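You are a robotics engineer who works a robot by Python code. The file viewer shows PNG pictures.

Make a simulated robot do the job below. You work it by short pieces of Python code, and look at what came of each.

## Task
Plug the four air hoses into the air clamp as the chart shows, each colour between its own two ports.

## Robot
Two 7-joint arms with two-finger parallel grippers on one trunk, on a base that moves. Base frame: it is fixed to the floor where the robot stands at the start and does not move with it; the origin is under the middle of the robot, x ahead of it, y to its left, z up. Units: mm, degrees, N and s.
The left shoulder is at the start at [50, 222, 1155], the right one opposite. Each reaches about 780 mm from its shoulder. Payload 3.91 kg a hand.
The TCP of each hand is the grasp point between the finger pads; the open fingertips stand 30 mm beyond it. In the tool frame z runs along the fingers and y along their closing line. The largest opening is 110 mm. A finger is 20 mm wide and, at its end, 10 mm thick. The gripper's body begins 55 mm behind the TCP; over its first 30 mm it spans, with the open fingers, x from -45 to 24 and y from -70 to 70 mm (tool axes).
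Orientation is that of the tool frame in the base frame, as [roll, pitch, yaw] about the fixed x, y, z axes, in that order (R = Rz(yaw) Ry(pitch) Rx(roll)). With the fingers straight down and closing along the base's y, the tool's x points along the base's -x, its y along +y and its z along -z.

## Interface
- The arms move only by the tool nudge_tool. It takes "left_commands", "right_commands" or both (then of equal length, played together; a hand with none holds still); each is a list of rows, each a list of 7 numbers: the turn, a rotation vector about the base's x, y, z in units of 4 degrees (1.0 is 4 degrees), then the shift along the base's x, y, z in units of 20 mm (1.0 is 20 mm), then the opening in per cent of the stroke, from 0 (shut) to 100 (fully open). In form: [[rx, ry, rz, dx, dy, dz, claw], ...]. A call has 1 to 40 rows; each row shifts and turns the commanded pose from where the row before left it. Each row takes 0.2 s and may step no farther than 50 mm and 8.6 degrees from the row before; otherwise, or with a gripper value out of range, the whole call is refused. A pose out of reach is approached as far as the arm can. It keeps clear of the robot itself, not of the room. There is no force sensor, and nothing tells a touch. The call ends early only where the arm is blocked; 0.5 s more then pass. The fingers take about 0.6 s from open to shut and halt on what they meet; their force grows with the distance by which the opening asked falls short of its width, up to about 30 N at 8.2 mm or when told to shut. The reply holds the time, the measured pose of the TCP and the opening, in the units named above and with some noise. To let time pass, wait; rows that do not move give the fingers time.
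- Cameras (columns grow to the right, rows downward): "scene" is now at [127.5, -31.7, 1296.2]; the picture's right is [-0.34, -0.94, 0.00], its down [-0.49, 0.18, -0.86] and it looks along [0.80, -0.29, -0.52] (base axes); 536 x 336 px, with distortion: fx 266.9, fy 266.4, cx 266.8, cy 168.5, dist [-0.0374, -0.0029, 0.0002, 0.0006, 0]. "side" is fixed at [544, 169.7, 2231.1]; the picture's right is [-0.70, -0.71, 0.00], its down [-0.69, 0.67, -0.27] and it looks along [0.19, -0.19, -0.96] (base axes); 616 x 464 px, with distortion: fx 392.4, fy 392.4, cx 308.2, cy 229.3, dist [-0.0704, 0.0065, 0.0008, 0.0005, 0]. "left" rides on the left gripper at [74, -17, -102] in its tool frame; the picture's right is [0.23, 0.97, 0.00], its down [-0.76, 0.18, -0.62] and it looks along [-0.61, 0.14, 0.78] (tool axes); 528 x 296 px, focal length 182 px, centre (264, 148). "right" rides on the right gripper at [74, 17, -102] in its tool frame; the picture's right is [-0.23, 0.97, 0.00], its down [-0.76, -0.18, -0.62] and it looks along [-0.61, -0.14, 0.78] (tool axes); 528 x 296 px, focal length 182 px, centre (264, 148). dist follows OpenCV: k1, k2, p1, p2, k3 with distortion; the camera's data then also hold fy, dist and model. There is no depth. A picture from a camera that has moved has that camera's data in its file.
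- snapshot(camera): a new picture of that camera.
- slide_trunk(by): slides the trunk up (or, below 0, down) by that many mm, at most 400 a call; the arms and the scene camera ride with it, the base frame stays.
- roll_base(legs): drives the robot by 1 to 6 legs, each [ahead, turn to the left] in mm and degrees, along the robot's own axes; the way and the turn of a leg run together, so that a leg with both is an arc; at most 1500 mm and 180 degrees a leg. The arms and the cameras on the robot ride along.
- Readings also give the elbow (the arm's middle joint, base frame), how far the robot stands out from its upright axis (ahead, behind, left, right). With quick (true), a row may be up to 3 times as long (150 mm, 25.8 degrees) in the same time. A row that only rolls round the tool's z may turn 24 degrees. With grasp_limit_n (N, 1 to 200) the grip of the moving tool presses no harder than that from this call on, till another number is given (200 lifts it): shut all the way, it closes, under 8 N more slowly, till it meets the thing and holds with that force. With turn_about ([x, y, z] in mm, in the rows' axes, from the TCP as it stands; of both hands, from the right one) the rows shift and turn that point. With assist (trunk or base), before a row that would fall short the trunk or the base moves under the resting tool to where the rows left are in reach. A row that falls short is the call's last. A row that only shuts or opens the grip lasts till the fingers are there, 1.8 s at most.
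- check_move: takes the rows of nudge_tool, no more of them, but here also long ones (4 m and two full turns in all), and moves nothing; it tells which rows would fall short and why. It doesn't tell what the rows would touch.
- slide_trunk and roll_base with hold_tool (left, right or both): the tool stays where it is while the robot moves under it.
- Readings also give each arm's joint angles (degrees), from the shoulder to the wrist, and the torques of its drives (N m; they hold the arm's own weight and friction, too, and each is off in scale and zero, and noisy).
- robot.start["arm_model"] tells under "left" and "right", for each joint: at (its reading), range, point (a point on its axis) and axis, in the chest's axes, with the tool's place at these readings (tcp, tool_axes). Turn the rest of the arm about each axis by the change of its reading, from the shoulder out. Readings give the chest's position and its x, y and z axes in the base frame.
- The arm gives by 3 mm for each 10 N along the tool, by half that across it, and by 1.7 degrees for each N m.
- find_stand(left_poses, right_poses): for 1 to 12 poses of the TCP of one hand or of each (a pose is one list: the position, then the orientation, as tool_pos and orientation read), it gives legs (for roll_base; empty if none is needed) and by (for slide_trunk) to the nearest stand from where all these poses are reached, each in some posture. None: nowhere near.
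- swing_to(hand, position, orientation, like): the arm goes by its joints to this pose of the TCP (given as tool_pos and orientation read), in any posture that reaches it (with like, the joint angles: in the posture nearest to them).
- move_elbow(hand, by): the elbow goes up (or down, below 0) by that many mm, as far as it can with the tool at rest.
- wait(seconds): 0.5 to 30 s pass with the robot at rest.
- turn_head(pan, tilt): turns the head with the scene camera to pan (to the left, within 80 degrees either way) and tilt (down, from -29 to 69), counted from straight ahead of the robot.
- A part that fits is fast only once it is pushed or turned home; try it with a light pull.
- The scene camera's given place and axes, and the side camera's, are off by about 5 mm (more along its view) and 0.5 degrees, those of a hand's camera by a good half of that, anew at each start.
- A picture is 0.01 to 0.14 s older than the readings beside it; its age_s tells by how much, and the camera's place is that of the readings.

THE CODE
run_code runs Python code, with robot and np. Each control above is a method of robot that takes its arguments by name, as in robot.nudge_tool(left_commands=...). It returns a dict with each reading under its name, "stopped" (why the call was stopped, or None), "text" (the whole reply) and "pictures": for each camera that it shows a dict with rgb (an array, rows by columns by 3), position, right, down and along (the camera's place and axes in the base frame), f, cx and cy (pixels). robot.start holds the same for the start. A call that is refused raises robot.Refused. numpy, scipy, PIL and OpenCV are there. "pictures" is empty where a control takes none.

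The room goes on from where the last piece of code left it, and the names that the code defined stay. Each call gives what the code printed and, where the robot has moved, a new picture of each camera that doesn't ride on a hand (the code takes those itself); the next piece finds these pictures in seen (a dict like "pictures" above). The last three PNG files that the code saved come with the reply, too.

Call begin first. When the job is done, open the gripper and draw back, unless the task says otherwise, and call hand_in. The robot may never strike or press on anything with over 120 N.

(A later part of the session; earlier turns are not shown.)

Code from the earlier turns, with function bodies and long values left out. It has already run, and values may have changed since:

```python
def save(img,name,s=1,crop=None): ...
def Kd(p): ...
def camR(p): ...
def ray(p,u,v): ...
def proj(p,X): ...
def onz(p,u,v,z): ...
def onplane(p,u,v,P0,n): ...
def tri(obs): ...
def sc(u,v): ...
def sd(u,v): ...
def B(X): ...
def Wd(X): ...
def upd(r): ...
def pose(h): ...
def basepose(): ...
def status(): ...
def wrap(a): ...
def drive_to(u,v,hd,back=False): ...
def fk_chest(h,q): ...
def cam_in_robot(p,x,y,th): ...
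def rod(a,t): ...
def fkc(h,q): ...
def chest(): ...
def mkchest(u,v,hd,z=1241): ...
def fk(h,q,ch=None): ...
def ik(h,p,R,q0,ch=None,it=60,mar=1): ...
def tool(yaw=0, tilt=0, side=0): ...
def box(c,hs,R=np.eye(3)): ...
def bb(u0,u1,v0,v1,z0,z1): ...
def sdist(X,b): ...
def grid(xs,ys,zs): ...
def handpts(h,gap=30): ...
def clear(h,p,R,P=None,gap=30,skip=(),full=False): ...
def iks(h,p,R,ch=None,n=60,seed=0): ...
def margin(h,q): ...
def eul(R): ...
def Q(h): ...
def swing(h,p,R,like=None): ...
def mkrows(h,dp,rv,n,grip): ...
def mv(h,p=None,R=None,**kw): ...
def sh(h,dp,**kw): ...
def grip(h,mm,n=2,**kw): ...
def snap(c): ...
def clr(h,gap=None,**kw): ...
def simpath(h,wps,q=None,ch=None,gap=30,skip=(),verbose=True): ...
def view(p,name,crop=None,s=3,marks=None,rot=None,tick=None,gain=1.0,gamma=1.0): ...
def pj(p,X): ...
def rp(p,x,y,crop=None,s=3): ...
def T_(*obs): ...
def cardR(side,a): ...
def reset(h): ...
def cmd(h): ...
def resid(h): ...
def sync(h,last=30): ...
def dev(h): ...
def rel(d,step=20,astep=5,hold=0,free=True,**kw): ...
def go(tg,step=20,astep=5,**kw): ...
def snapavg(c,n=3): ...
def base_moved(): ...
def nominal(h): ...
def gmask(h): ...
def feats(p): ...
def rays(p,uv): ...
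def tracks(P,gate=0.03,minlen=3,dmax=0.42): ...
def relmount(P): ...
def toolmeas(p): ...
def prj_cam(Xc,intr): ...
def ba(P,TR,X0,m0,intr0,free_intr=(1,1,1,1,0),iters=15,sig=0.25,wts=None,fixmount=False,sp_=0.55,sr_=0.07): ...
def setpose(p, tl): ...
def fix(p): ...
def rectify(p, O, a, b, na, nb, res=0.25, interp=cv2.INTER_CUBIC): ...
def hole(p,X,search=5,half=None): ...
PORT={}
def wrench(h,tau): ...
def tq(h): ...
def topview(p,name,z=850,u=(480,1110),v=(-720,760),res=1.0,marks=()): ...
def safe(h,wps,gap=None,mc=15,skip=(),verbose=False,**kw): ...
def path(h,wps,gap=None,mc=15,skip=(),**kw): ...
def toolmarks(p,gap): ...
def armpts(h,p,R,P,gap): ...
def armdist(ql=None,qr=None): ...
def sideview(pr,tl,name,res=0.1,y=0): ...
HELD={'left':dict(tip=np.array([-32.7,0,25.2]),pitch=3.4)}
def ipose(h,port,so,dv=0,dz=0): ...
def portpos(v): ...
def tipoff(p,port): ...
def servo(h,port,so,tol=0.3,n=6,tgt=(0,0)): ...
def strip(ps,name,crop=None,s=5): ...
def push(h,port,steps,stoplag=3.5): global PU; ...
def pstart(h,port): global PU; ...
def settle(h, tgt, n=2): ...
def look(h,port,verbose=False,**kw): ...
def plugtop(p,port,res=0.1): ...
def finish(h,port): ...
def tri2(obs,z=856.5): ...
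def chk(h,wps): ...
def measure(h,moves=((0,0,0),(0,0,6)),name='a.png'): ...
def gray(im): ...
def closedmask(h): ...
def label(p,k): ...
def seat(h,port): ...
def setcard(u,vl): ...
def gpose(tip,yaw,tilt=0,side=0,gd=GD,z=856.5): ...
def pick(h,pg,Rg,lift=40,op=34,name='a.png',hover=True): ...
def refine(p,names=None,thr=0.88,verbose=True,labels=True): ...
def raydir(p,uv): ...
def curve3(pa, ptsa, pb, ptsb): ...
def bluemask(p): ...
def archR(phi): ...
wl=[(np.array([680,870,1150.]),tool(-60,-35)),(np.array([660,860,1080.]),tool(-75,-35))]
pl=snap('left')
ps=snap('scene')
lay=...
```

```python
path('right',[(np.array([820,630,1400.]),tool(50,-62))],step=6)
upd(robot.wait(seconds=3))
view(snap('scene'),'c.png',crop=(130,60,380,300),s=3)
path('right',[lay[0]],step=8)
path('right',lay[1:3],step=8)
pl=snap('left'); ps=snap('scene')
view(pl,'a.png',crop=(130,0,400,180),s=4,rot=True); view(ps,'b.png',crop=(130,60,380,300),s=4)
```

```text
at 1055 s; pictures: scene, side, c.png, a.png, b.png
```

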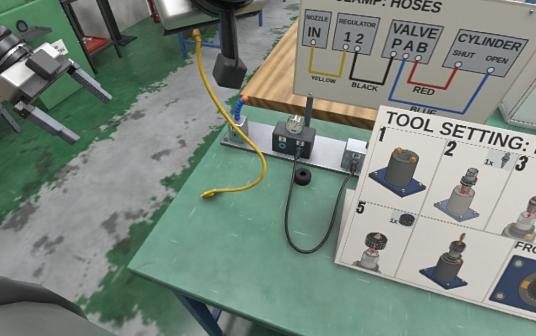

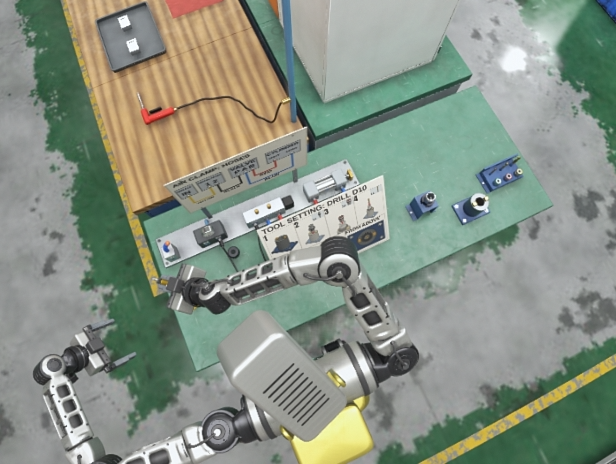

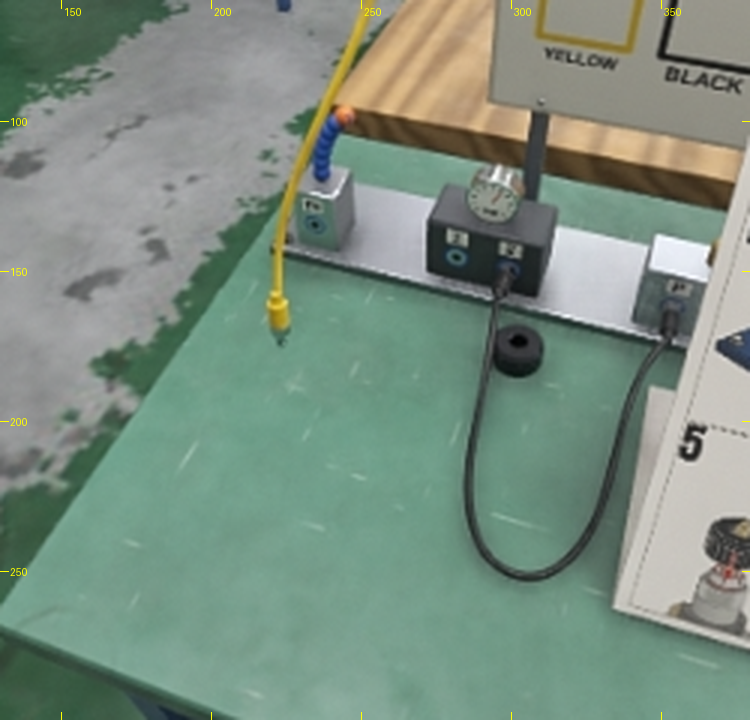

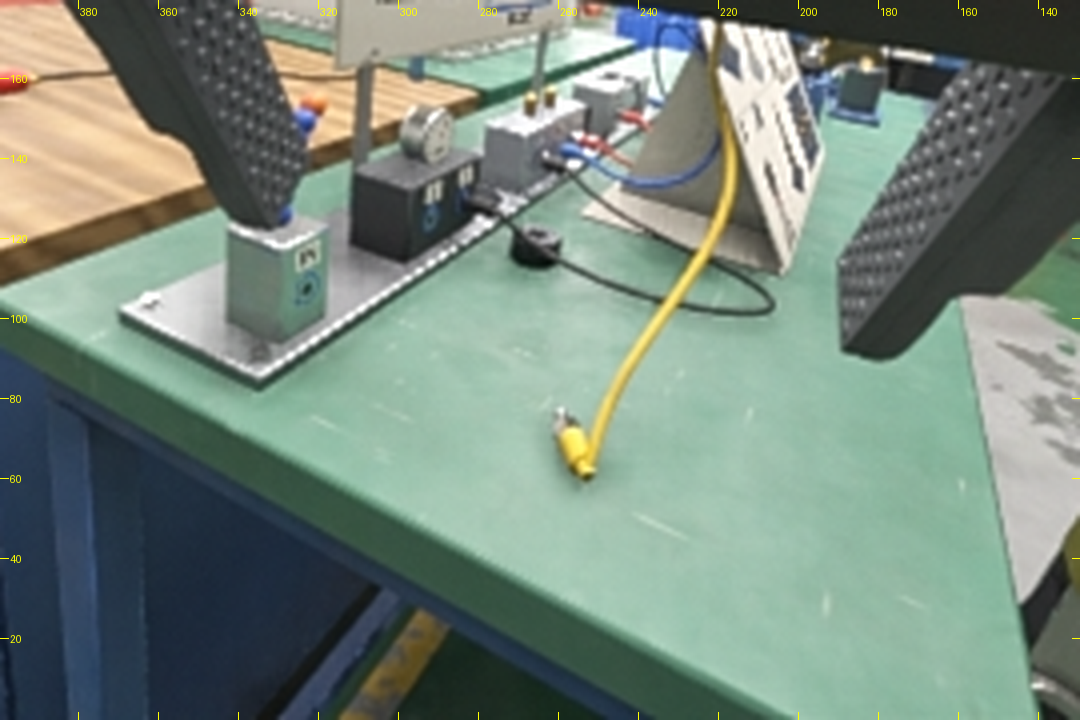

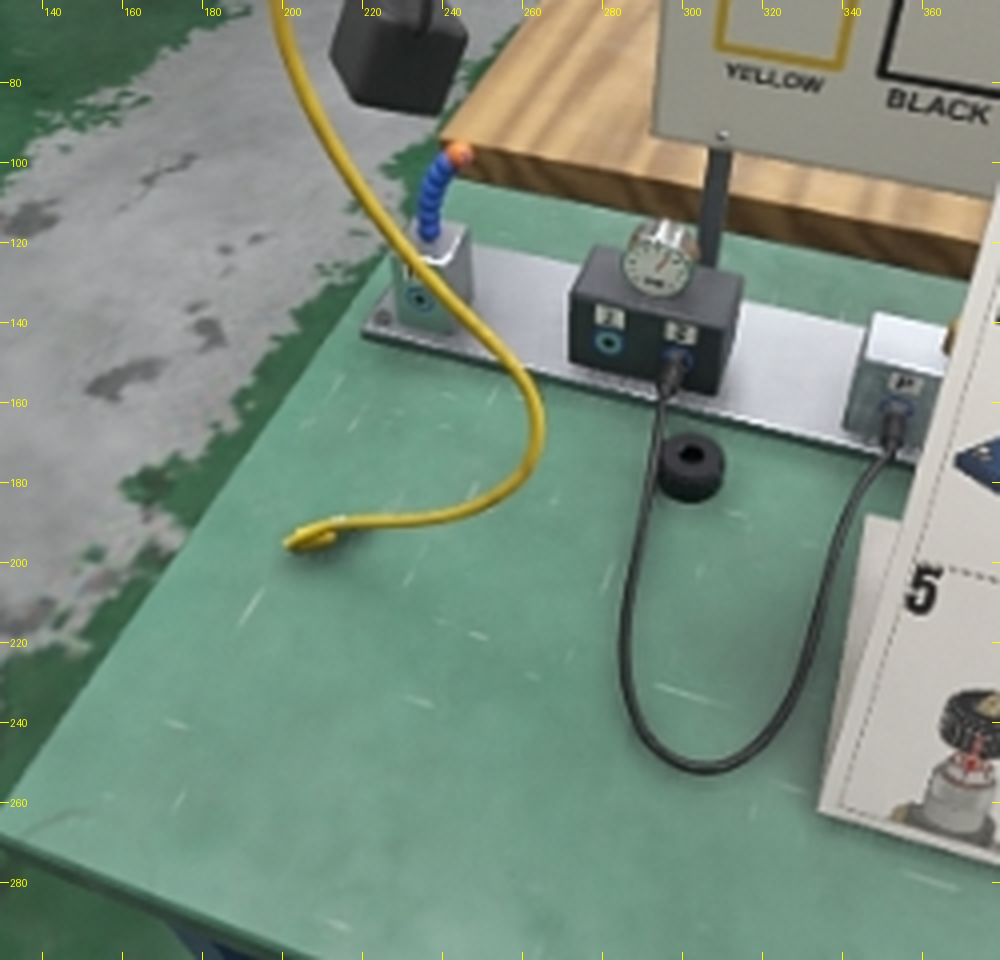

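```python
path('right',[(np.array([690,585,1110.]),tool(35,-42))],step=8)
pl=snap('left'); ps=snap('scene')
view(pl,'a.png',crop=(130,0,400,180),s=4,rot=True); view(ps,'b.png',crop=(130,60,380,300),s=4)
topview(pl,'c.png',z=856.5,u=(500,900),v=(440,760),res=0.45)
```

```text
at 1059 s; pictures: scene, side, a.png, b.png, c.png
```

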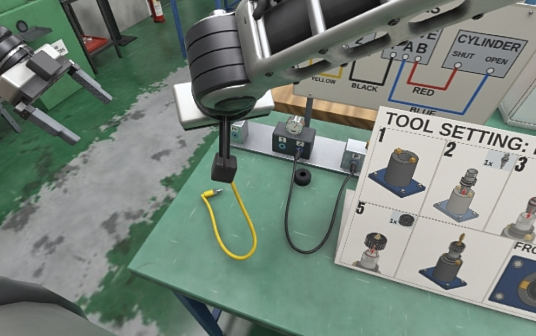

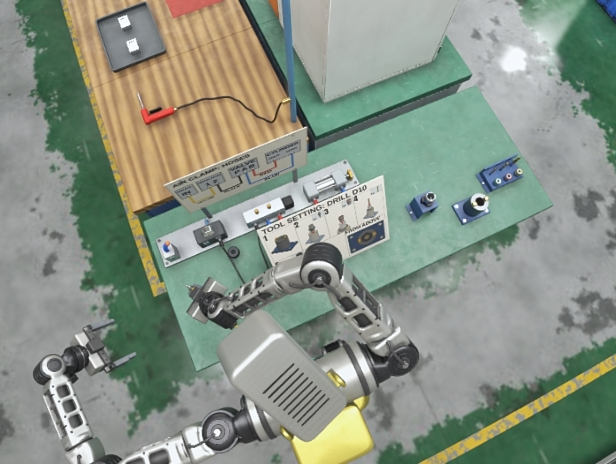

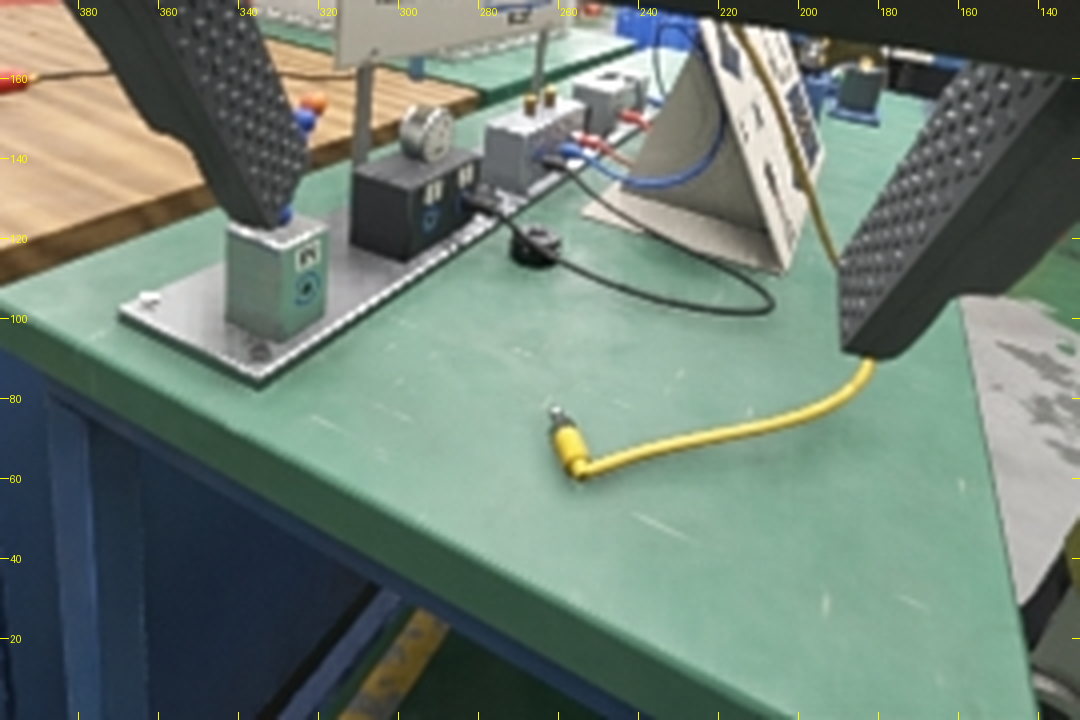

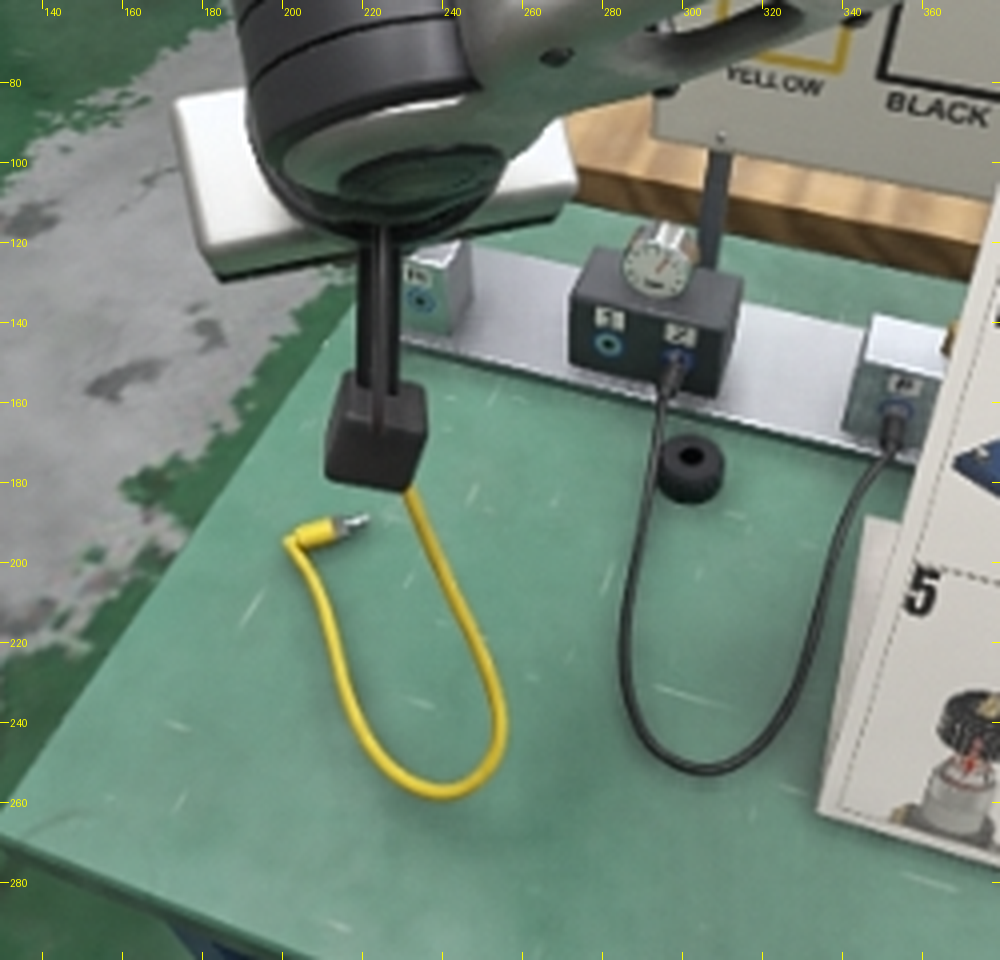

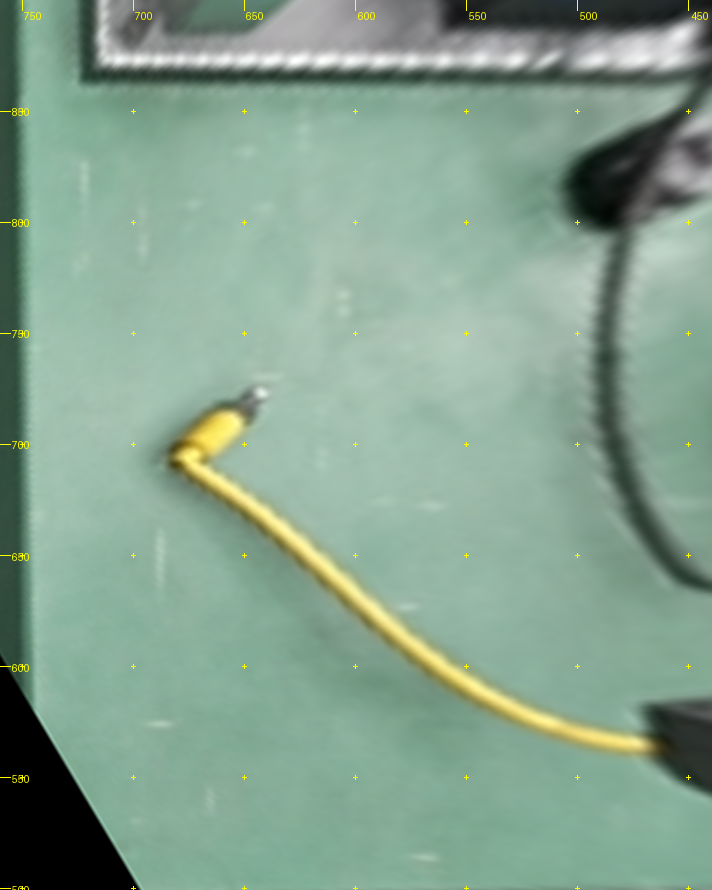

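```python
for P,y in [((730,555),25),((730,555),35),((740,550),30)]:
    simpath('right',[(np.array([P[0]-15,P[1]+8,990.]),tool(y,-28)),(np.array([*P,915.]),tool(y,-17)),(np.array([*P,883.]),tool(y,-15))],gap=14,skip=('bench',));
```

```text
right [715. 563. 990.] ok True margin 2.3 (122.0, 'body', 'card') [ 107.97  -20.66 -124.44   80.08   84.    -46.28   82.94]
right [730. 555. 915.] ok True margin 1.0 (75.7, 'finger', 'nut') [  92.04  -22.   -125.87   62.27   93.35  -49.9    62.45]
right [730. 555. 883.] ok True margin 1.0 (74.3, 'finger', 'nut') [  83.51  -22.   -122.79   55.62   88.46  -52.92   58.32]
right [715. 563. 990.] ok True margin 5.0 (116.7, 'body', 'card') [ 107.67  -17.98 -124.44   81.72   84.09  -41.48   72.51]
right [730. 555. 915.] ok True margin 2.2 (78.3, 'finger', 'nut') [  92.64  -20.76 -126.42   63.35   95.88  -46.67   51.03]
right [730. 555. 883.] ok True margin 1.0 (73.4, 'body', 'nut') [  85.9   -22.   -126.42   56.66   94.76  -48.14   46.99]
right [725. 558. 990.] ok True margin 4.7 (112.2, 'body', 'card') [ 107.37  -18.3  -124.77   80.09   84.42  -43.37   75.89]
right [740. 550. 915.] ok True margin 2.2 (67.1, 'finger', 'nut') [  92.11  -20.77 -126.45   61.48   95.7   -47.96   54.5 ]
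right [740. 550. 883.] ok True margin 1.0 (65.4, 'finger', 'nut') [  85.3   -22.   -126.23   54.62   94.51  -49.34   50.31]
at 1059 s; pictures: none, as the robot has not moved
```

```python
y=28
path('right',[(np.array([720,562,990.]),tool(y,-28)),(np.array([735,555,915.]),tool(y,-16))],step=8,skip=('bench',))
print(dev('right'), pose('right')[0])
view(snap('scene'),'c.png',crop=(130,60,380,330),s=3)
```

```text
[ 1.39 -1.27  1.    0.14 -0.26  0.3 ] [736.39 553.73 916.  ]
at 1065 s; pictures: scene, side, c.png
```

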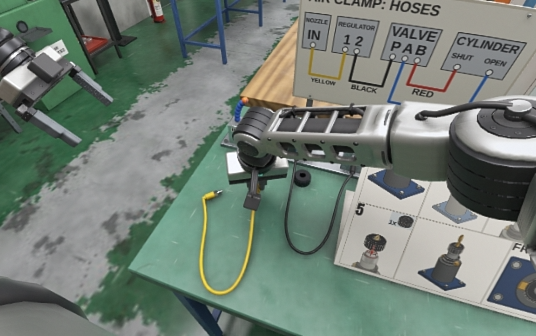

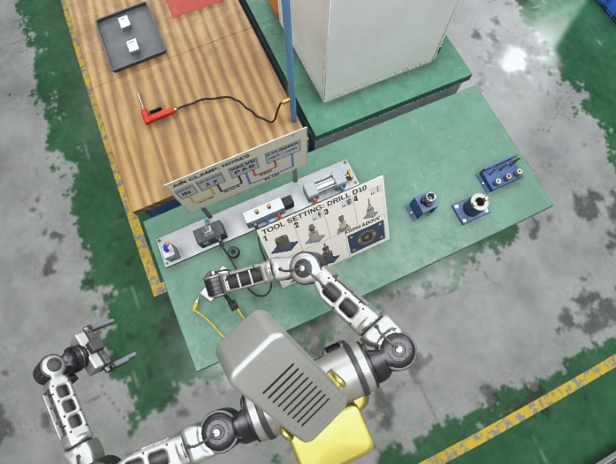

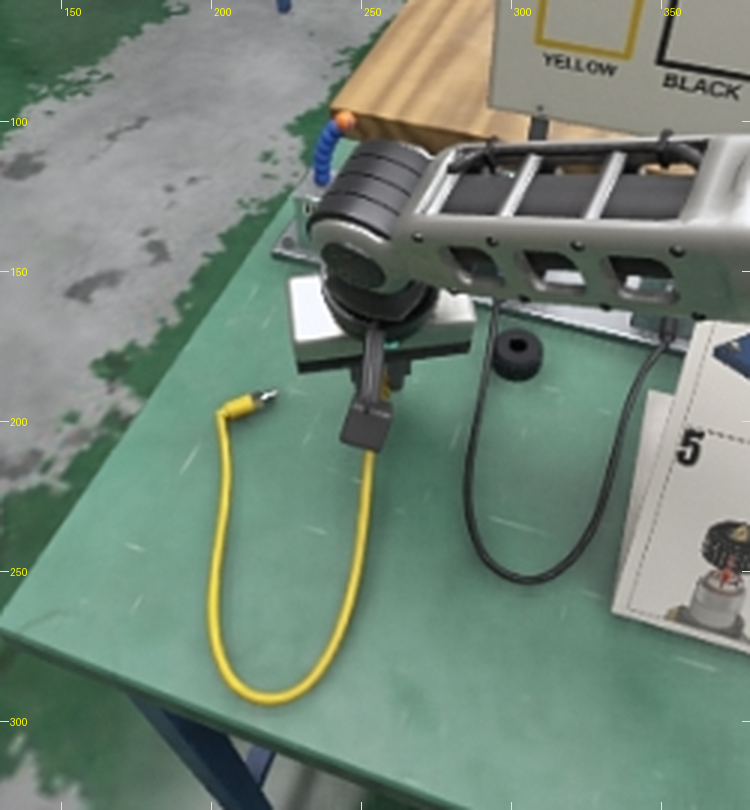

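```python
mv('right',np.array([737,555,883.0]),tool(28,-15),step=6)
print(dev('right'))
grip('right',34,n=3)
sh('right',[-8,-4,45],step=8)
upd(robot.wait(seconds=1))
pr=snapavg('right',2)
topview(pr,'a.png',z=856.5,u=(670,820),v=(510,700),res=0.2)
path('right',[(np.array([690,470,1020.]),tool(45,-30)),(np.array([620,380,1130.]),tool(55,-40))])
view(snap('scene'),'c.png',crop=(130,60,380,330),s=3)
status()
```

```text
[ 3.21 -0.93  0.3  -0.25 -0.36  0.3 ]
t 1074.2 base [287.53 390.82  -0.9 ] chest [ 285.63  391.94 1239.3 ] trunk [-482.0, 0.0] out [439.0, 293.0, 631.0, 454.0]
left [ 660.28  859.35 1082.4 ] x [-0.213, 0.788, -0.578] z [0.151, -0.558, -0.816] gap 110.1 elb [ 348.39  912.95 1240.4 ] q [84.4, 92.6, -85.1, 85.1, 125.3, -84.7, -83.7]
right [ 620.87  381.45 1131.2 ] x [-0.432, -0.631, -0.644] z [0.371, 0.527, -0.765] gap 34.4 elb [ 560.54    0.7  1334.9 ] q [113.3, 38.0, -102.8, 138.2, 70.3, -50.7, 55.9]
at 1074 s; pictures: scene, side, a.png, c.png
```

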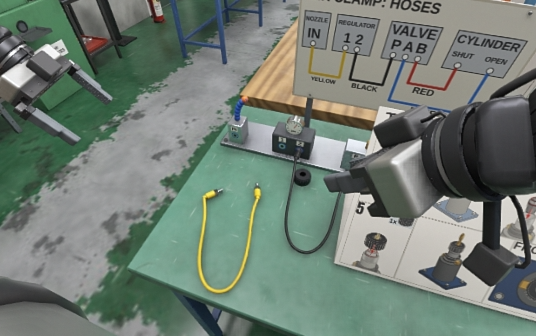

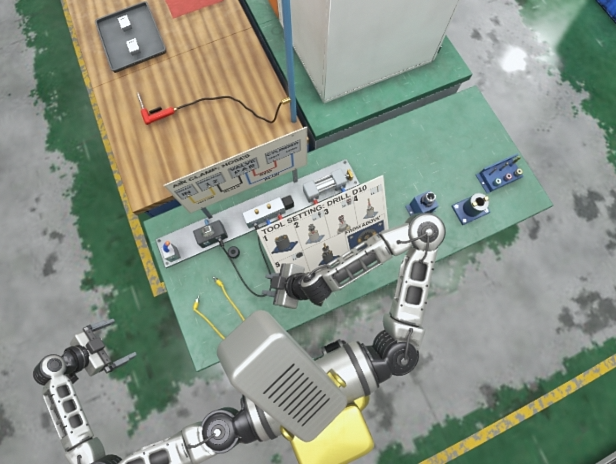

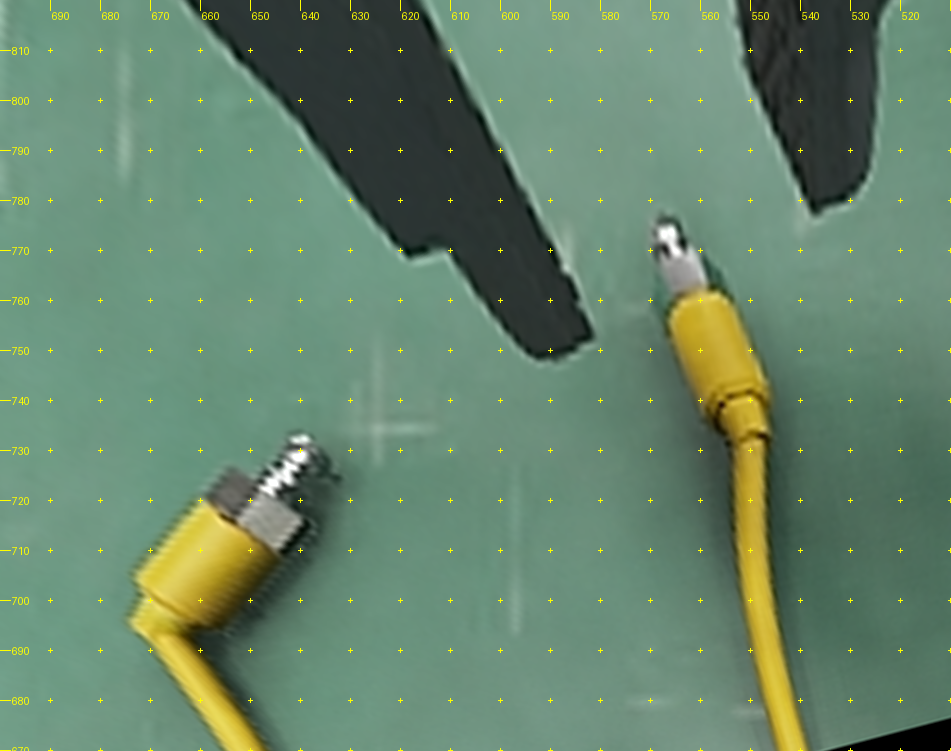

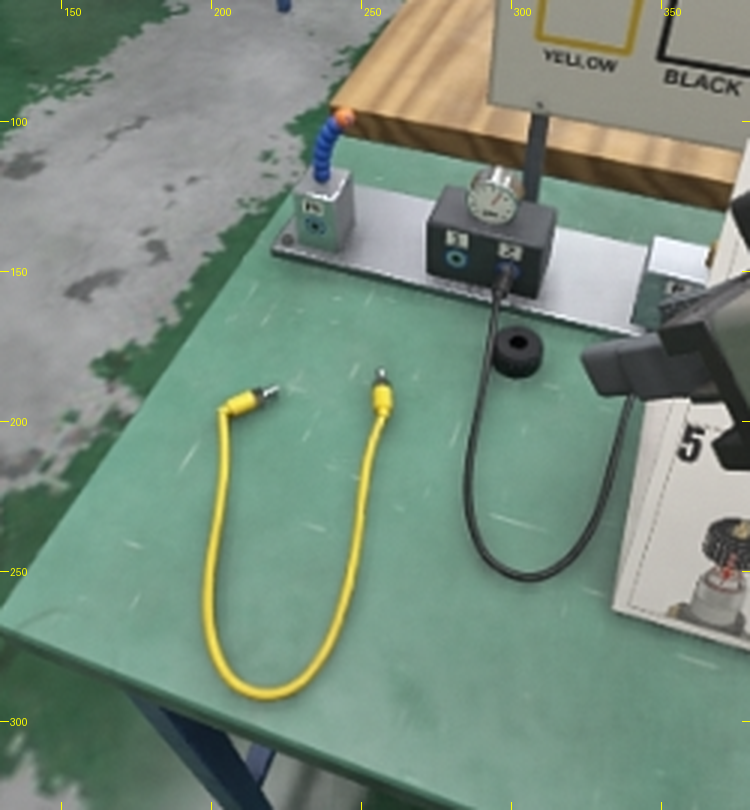

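```python
w=[(np.array([690,720,1060.]),tool(-30,-20)),(np.array([730,590,990.]),tool(15,-10))]
simpath('left',w)
grip('left',70,n=1)
path('left',w)
print(armdist())
p1=snapavg('left',2)
path('left',[(np.array([745,555,940.]),tool(20,-10))])
print(armdist())
p2=snapavg('left',2)
topview(p1,'a.png',z=856.5,u=(700,810),v=(510,620),res=0.15)
topview(p2,'b.png',z=856.5,u=(700,810),v=(510,620),res=0.15)
status()
```

```text
left [ 690.  720. 1060.] ok True margin 23.8 (178.4, 'finger', 'bench') [ 83.58  84.47 -83.37 120.25  87.27 -70.65   6.8 ]
left [730. 590. 990.] ok True margin 22.9 (108.7, 'finger', 'bench') [ 79.08  49.64 -88.59 110.53  71.15 -83.8   77.66]
109.64418726746064
98.24904822533487
t 1080.8 base [287.53 390.82  -0.9 ] chest [ 285.46  390.38 1239.8 ] trunk [-482.0, 0.0] out [495.0, 293.0, 460.0, 453.0]
left [744.7  554.02 942.3 ] x [-0.925, -0.338, -0.174] z [0.162, 0.063, -0.985] gap 69.9 elb [ 571.64  790.4  1175.2 ] q [74.0, 40.5, -90.6, 102.4, 65.5, -81.1, 85.1]
right [ 621.04  381.3  1130.8 ] x [-0.435, -0.631, -0.643] z [0.372, 0.524, -0.766] gap 34.4 elb [ 560.54    0.7  1334.9 ] q [113.1, 37.9, -102.9, 138.2, 70.1, -50.8, 56.2]
at 1081 s; pictures: scene, side, a.png, b.png
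```

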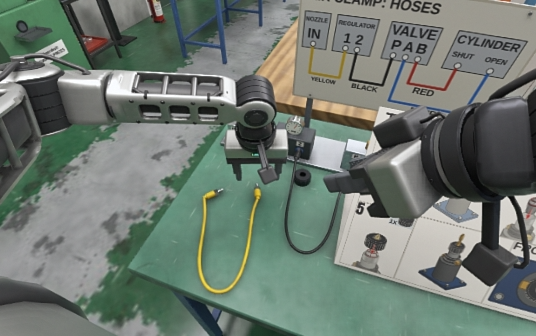

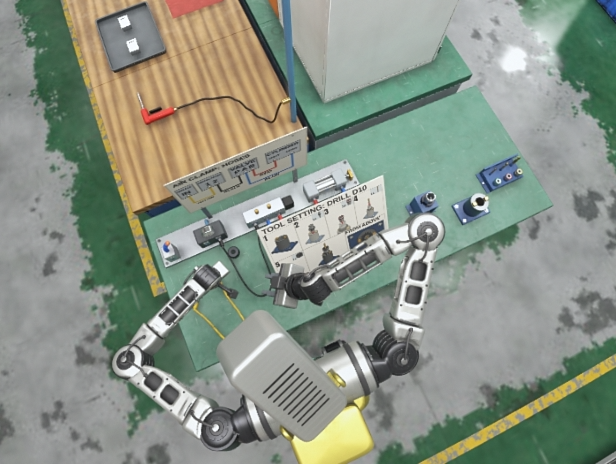

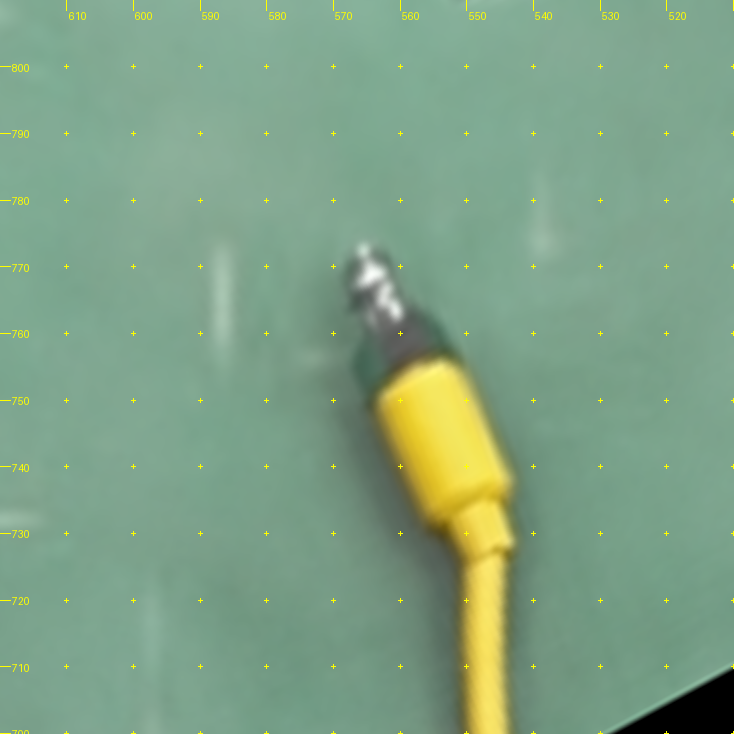

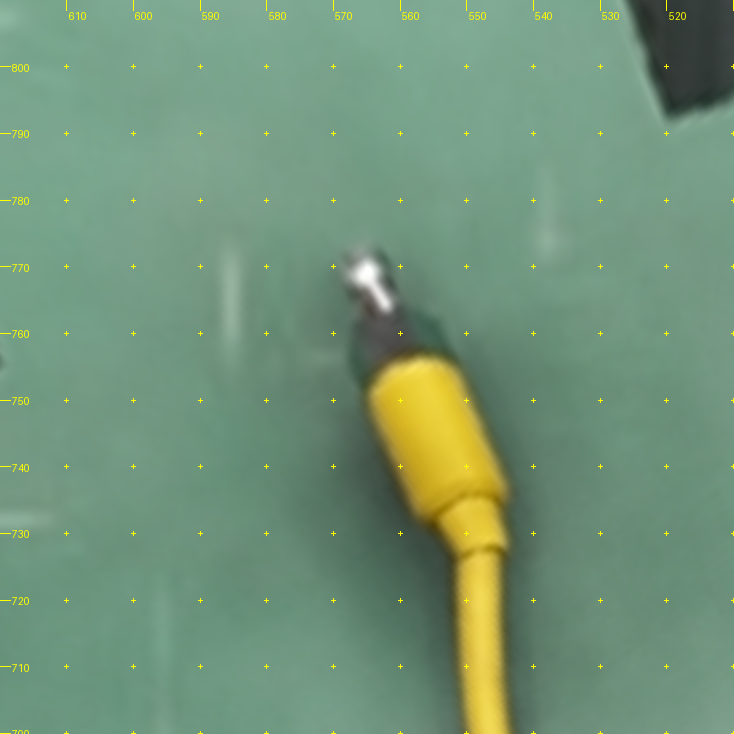

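```python
pg,Rg=gpose((772,566),22.3,-10)
print(pg, pg+Rg[:,2]*30+Rg[:,0]*10)
pick('left',pg+[0,0,0.7],Rg)
status()
```

```text
[738.29 552.17 881.68] [733.99 550.41 850.4 ]
settle [-1.56  0.1  -2.12]
settle [-0.43  0.51  0.82]
[(5.1, 'finger', 'bench'), (57.4, 'finger', 'nut'), (75.0, 'body', 'nut')]
[738.5  551.85 883.18] [738.29 552.17 882.38]
gap 12.4
gap 12.4
t 1088.5 base [287.53 390.82  -0.9 ] chest [ 285.15  391.22 1240.4 ] trunk [-482.0, 0.0] out [487.0, 293.0, 459.0, 453.0]
left [736.86 551.88 921.8 ] x [-0.912, -0.37, -0.175] z [0.161, 0.069, -0.984] gap 12.4 elb [ 568.64  786.1  1162.3 ] q [71.8, 40.2, -91.6, 102.5, 63.1, -79.8, 88.5]
right [ 620.87  381.45 1130.9 ] x [-0.435, -0.631, -0.643] z [0.372, 0.524, -0.766] gap 34.4 elb [ 560.54    0.7  1334.9 ] q [113.0, 37.9, -103.0, 138.2, 69.9, -50.7, 56.3]
at 1089 s; pictures: scene, side, a.png
```

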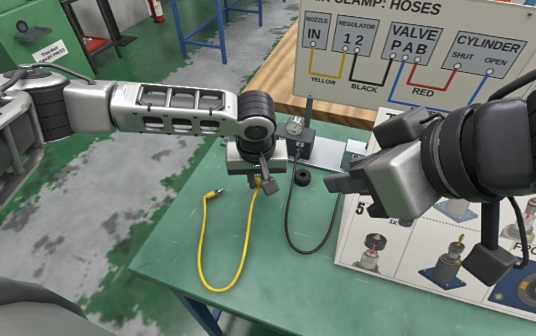

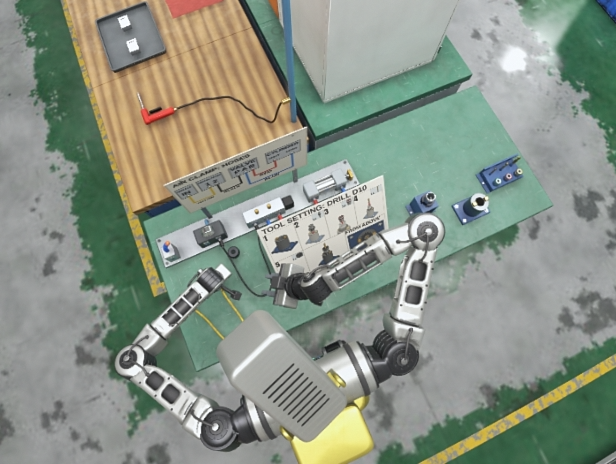

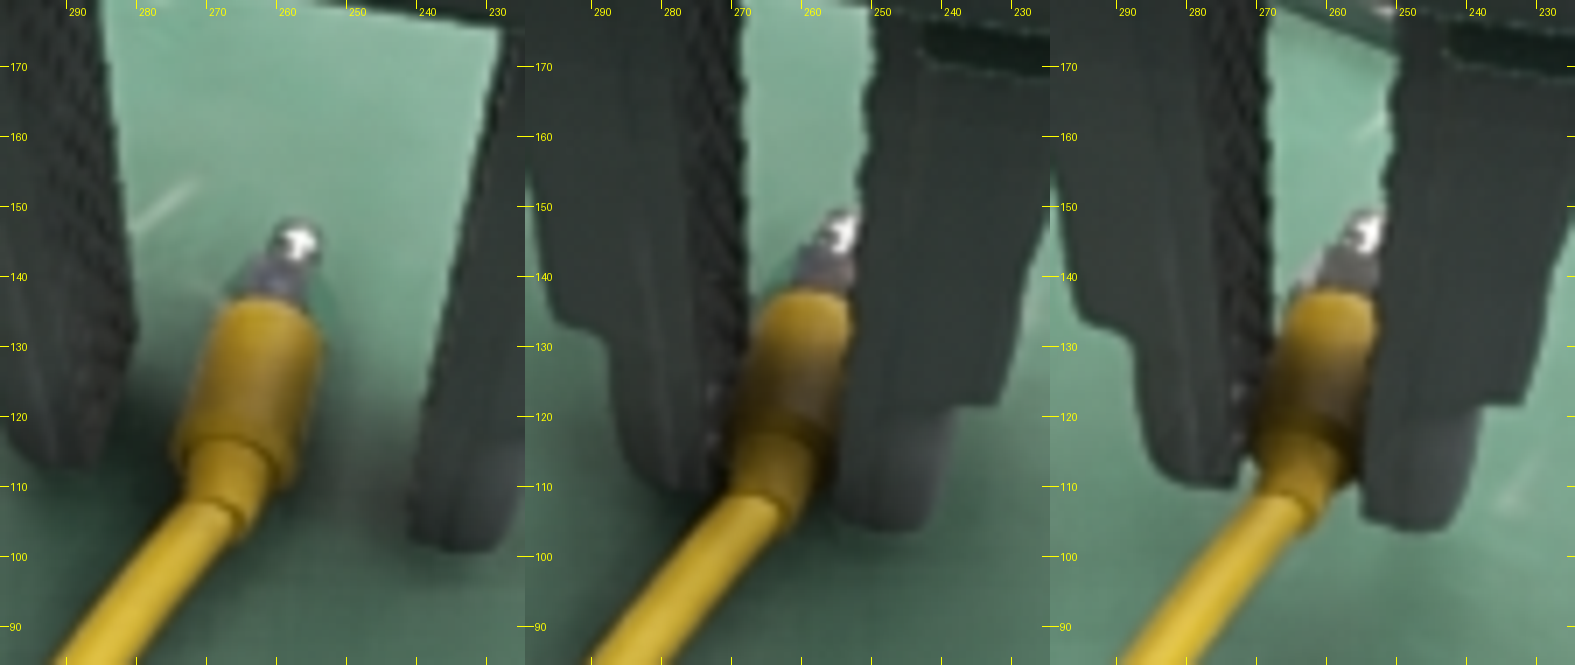

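```python
pL=np.array([735,615,995.]); RL=tool(-18,0)
pR=pL+[-12,-68,-30]; RRm=tool(72,-60)
a=simpath('left',[(np.array([735,580,970.]),tool(5,-5)),(pL,RL)],gap=13)
b=simpath('right',[(np.array([660,450,1040.]),tool(68,-55)),(pR+[-15,-40,15],RRm),(pR,RRm)],gap=100)
print(armdist(a[-1][3],b[-1][3]))
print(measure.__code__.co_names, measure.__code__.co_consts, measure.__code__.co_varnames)
print(HELD)
```

```text
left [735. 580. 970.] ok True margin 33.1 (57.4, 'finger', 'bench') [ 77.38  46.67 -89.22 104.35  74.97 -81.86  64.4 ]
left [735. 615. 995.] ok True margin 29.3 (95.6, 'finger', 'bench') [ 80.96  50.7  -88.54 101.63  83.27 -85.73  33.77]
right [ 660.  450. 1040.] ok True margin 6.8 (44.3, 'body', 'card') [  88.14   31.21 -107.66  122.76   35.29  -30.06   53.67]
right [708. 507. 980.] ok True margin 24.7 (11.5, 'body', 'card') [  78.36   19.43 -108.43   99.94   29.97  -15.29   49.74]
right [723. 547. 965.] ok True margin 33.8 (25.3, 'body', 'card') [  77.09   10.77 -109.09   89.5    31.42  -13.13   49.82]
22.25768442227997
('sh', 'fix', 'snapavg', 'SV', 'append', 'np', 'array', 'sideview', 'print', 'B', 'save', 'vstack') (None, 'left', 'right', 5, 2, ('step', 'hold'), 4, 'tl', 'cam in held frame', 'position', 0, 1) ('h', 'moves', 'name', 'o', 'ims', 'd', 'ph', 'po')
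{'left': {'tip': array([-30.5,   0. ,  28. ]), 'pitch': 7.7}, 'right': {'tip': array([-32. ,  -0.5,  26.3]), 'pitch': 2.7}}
at 1089 s; pictures: none, as the robot has not moved
```

```python
pL=np.array([715,640,1000.]); pR=pL+[-12,-68,-30]
wl=[(np.array([730,590,975.]),tool(5,-5)),(pL,RL)]
wr=[(np.array([640,460,1050.]),tool(65,-55)),(pR+[-15,-40,15],RRm),(pR,RRm)]
a=simpath('left',wl,gap=13); b=simpath('right',wr,gap=100)
print(armdist(a[-1][3],b[-1][3]))
if all(x[0] for x in a+b) and min(x[2][0] for x in b)>20:
    path('left',wl,step=10)
    grip('right',100,n=2)
    path('right',wr,step=12)
    print(armdist())
    measure('left')
```

```text
left [730. 590. 975.] ok True margin 32.8 (54.7, 'finger', 'bench') [ 77.72  48.9  -88.93 106.08  75.45 -82.17  63.79]
left [ 715.  640. 1000.] ok True margin 29.1 (100.6, 'finger', 'bench') [ 81.03  56.94 -88.28 106.75  83.64 -85.86  32.64]
right [ 640.  460. 1050.] ok True margin 6.4 (71.3, 'body', 'card') [  87.96   28.71 -106.2   127.24   29.75  -38.42   62.72]
right [688. 532. 985.] ok True margin 20.1 (40.4, 'body', 'card') [  78.24   15.56 -108.18  101.44   23.67  -19.95   57.52]
right [703. 572. 970.] ok True margin 30.1 (51.0, 'body', 'card') [  76.95    7.08 -108.83   90.58   25.19  -17.33   57.38]
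22.257570521023787
29.596758430339378
cam in held frame [   9.49 -193.     44.59]
cam in held frame [   7.71 -194.33   50.96]
at 1101 s; pictures: scene, side, a.png
```

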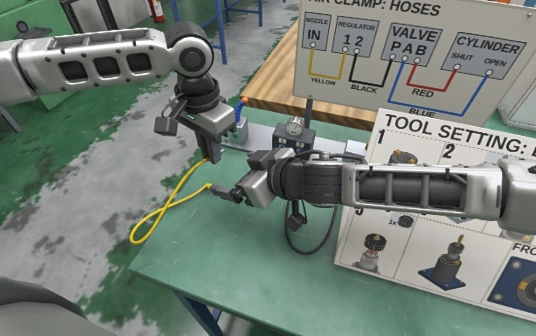

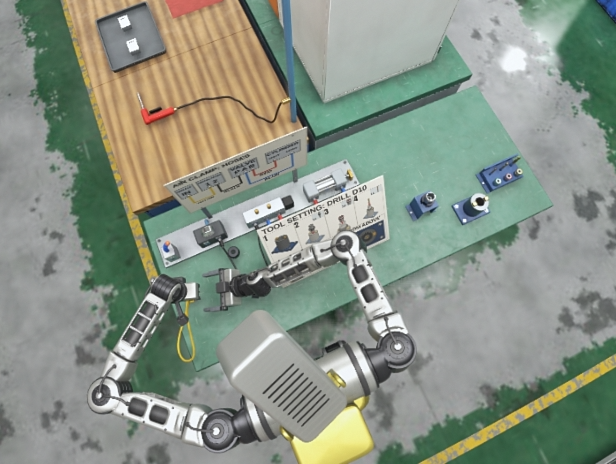

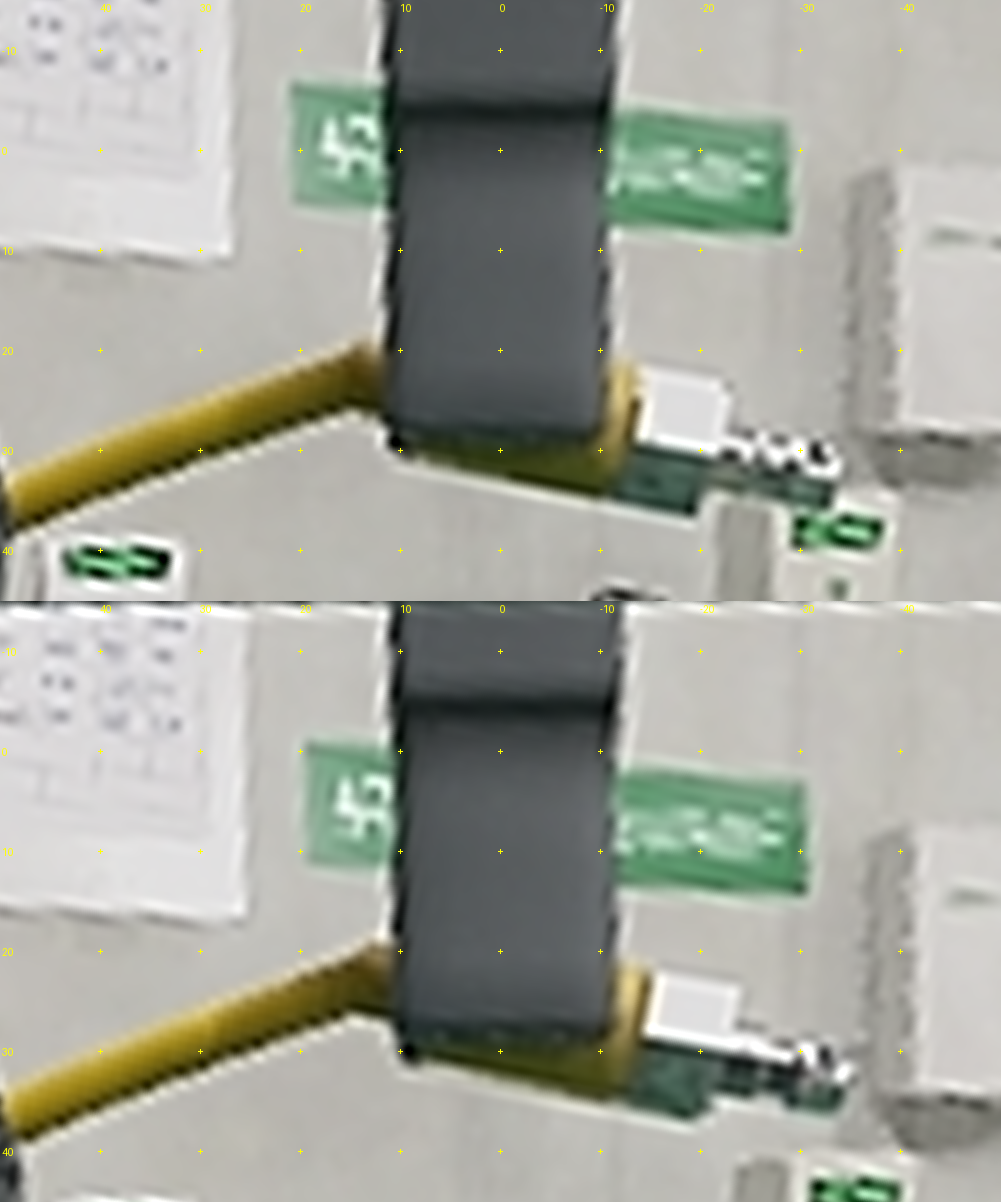

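```python
HELD['left']=dict(tip=np.array([-34.0,0,32.0]),pitch=11.0)
path('right',[(pR+[-15,-40,15],RRm),(np.array([640,460,1050.]),tool(65,-55)),(np.array([600,330,1150.]),tool(55,-45))],step=14)
p12,R12=ipose('left','1',12); p40,R40=ipose('left','1',45); pin,Rin=ipose('left','1',-14)
print(p12,R12.round(2))
simpath('left',[(np.array([770,575,960.]),tool(-5,-8)),(p40+[0,0,10],R40),(p12,R12),(pin,Rin)],gap=13);
```

```text
[688. 532. 985.] (True, 34.39297971000331, (40.5, 'body', 'card'), array([  77.29,   15.51, -107.77,  101.29,   23.5 ,  -20.25,   56.85]))
[ 640.  460. 1050.] (True, 16.783767836612554, (40.4, 'body', 'card'), array([  86.6 ,   28.67, -105.61,  127.22,   29.29,  -39.03,   62.1 ]))
[ 600.  330. 1150.] (False, 1.0, (71.7, 'finger', 'card'), array([ 156.43,   31.5 , -145.83,  143.  ,   75.23,   -9.95,   59.14]))
Traceback (most recent call last):
  File "code158", line 2, in <module>
    path('right',[(pR+[-15,-40,15],RRm),(np.array([640,460,1050.]),tool(65,-55)),(np.array([600,330,1150.]),tool(55,-45))],step=14)
    ~~~~^^^^^^^^^^^^^^^^^^^^^^^^^^^^^^^^^^^^^^^^^^^^^^^^^^^^^^^^^^^^^^^^^^^^^^^^^^^^^^^^^^^^^^^^^^^^^^^^^^^^^^^^^^^^^^^^^^^^^^^^^^^
  File "code30", line 16, in path
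    for w in safe(h,wps,gap,mc,skip): mv(h,*w,**kw)
             ~~~~^^^^^^^^^^^^^^^^^^^
  File "code30", line 13, in safe
    raise RuntimeError('path not safe')
RuntimeError: path not safe
at 1101 s; pictures: none, as the robot has not moved
```

```python
wr=[(pR+[-15,-40,15],RRm),(np.array([650,460,1060.]),tool(60,-48)),(np.array([650,370,1170.]),tool(50,-35)),(np.array([680,250,1230.]),tool(40,-30))]
simpath('right',wr,gap=100)
path('right',wr,step=14)
p12,R12=ipose('left','1',12); p40,R40=ipose('left','1',45); pin,Rin=ipose('left','1',-14)
print(p12,R12.round(2))
simpath('left',[(np.array([770,575,960.]),tool(-5,-8)),(p40+[0,0,10],R40),(p12,R12),(pin,Rin)],gap=13);
```

```text
right [688. 532. 985.] ok True margin 34.4 (40.5, 'body', 'card') [  77.29   15.51 -107.77  101.29   23.5   -20.25   56.85]
right [ 650.  460. 1060.] ok True margin 18.5 (41.8, 'body', 'card') [  94.54   24.12 -106.5   125.48   41.21  -44.69   64.07]
right [ 650.  370. 1170.] ok True margin 13.6 (64.5, 'finger', 'card') [ 119.3    37.02 -100.9   129.69   87.11  -55.06   47.89]
right [ 680.  250. 1230.] ok True margin 14.4 (85.9, 'finger', 'card') [126.65  55.33 -98.86 123.4  104.84 -70.05  29.19]
[830.07 539.66 916.82] [[-0.98 -0.    0.19]
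 [-0.    1.    0.  ]
 [-0.19  0.   -0.98]]
left [770. 575. 960.] ok True margin 29.8 (78.9, 'finger', 'bench') [ 76.82  43.44 -89.65  97.47  73.03 -77.6   51.43]
left [797.07 539.54 926.82] ok True margin 38.7 (39.6, 'finger', 'nut') [ 73.88  34.65 -91.    88.78  67.29 -73.73  58.52]
left [830.07 539.66 916.82] ok True margin 42.4 (34.1, 'finger', 'nut') [ 73.55  30.06 -90.58  77.92  68.89 -71.58  52.35]
left [856.07 539.76 916.82] ok True margin 44.2 (9.3, 'finger', 'reg') [ 73.98  26.18 -89.88  69.05  70.72 -70.78  47.04]
at 1109 s; pictures: scene, side
```

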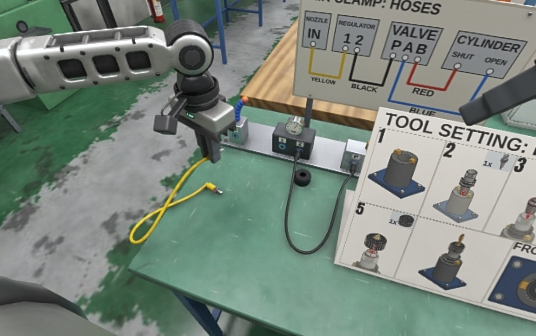

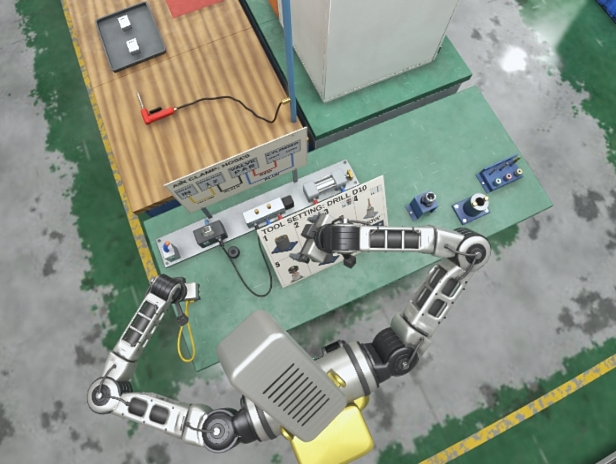

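```python
p16,R16=ipose('left','1',16)
path('left',[(np.array([750,575,960.]),tool(-3,-8)),(p40+[0,0,10],R40),(p16,R16)],step=10,mc=12)
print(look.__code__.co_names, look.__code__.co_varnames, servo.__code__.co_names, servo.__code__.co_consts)
r=look('left','1',verbose=True)
print(r if not isinstance(r,tuple) else [x for x in r if not isinstance(x,dict)])
pl=snap('left')
view(pl,'b.png',crop=(170,80,370,200),s=6,rot=True,marks=[pj(pl,portpos(PORT['1'])),pj(pl,portpos(PORT['2']))])
```

```text
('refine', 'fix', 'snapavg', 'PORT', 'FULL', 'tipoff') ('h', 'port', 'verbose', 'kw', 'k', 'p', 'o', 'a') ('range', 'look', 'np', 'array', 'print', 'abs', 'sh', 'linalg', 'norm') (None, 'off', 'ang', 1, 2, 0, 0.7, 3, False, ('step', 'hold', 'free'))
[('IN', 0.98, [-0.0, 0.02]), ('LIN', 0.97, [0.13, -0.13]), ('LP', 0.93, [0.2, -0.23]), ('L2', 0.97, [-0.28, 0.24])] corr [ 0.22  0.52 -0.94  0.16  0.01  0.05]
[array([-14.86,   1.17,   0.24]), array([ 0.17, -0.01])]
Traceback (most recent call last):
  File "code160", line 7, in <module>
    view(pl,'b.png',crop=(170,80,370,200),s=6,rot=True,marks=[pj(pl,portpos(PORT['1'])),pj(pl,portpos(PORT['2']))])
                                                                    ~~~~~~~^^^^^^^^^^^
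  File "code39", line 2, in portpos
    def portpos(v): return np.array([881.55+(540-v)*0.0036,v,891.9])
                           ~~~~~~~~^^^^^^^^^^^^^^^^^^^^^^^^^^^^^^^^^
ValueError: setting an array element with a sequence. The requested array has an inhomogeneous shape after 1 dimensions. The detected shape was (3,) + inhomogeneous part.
at 1115 s; pictures: scene, side
```

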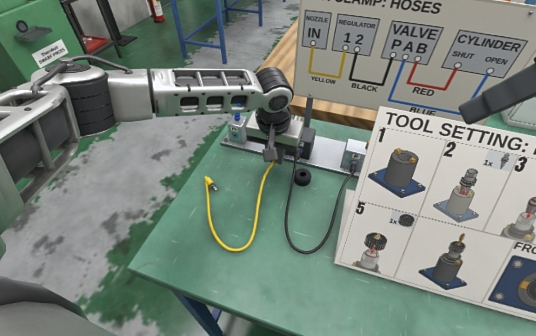

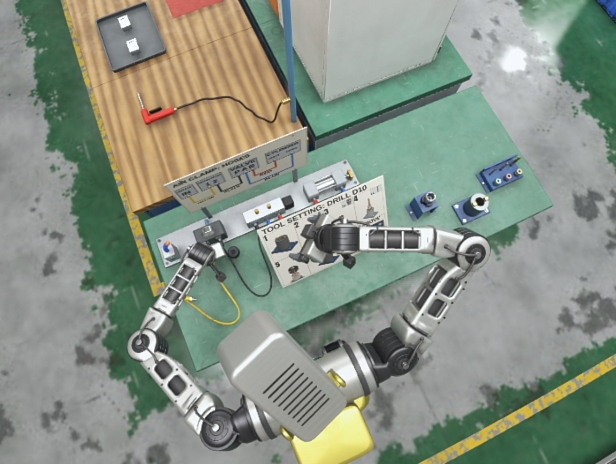

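```python
servo('left','1',8)
servo('left','1',3)
pl=snapavg('left',2)
view(pl,'b.png',crop=(170,80,370,200),s=6,rot=True,marks=[pj(pl,PORT['1']),pj(pl,PORT['2'])])
print(clr('left',gap=13))
```

```text
off [-14.86   1.17   0.25] ang [ 0.17 -0.01]
off [-8.04 -1.21  1.26] ang [0.13 0.07]
off [-7.   -0.5   0.14] ang [0.17 0.18]
off [-7.48 -0.61 -0.65] ang [0.08 0.18]
off [-8.33 -0.3  -0.51] ang [0.08 0.14]
off [-8.26  0.7   0.27] ang [0.08 0.13]
off [-8.27  0.7   0.19] ang [0.09 0.13]
off [-4.32 -0.57  0.48] ang [0.12 0.05]
off [-2.69 -0.82  0.53] ang [0.04 0.12]
off [-2.84 -0.71 -0.21] ang [0.07 0.17]
off [-3.16  0.33 -0.28] ang [0.07 0.17]
off [-3.34  1.05 -0.45] ang [0.08 0.16]
[(26.0, 'finger', 'reg'), (26.6, 'body', 'gauge'), (34.1, 'finger', 'nut'), (36.6, 'finger', 'bench'), (38.3, 'body', 'noztip')]
at 1121 s; pictures: scene, side, b.png
```

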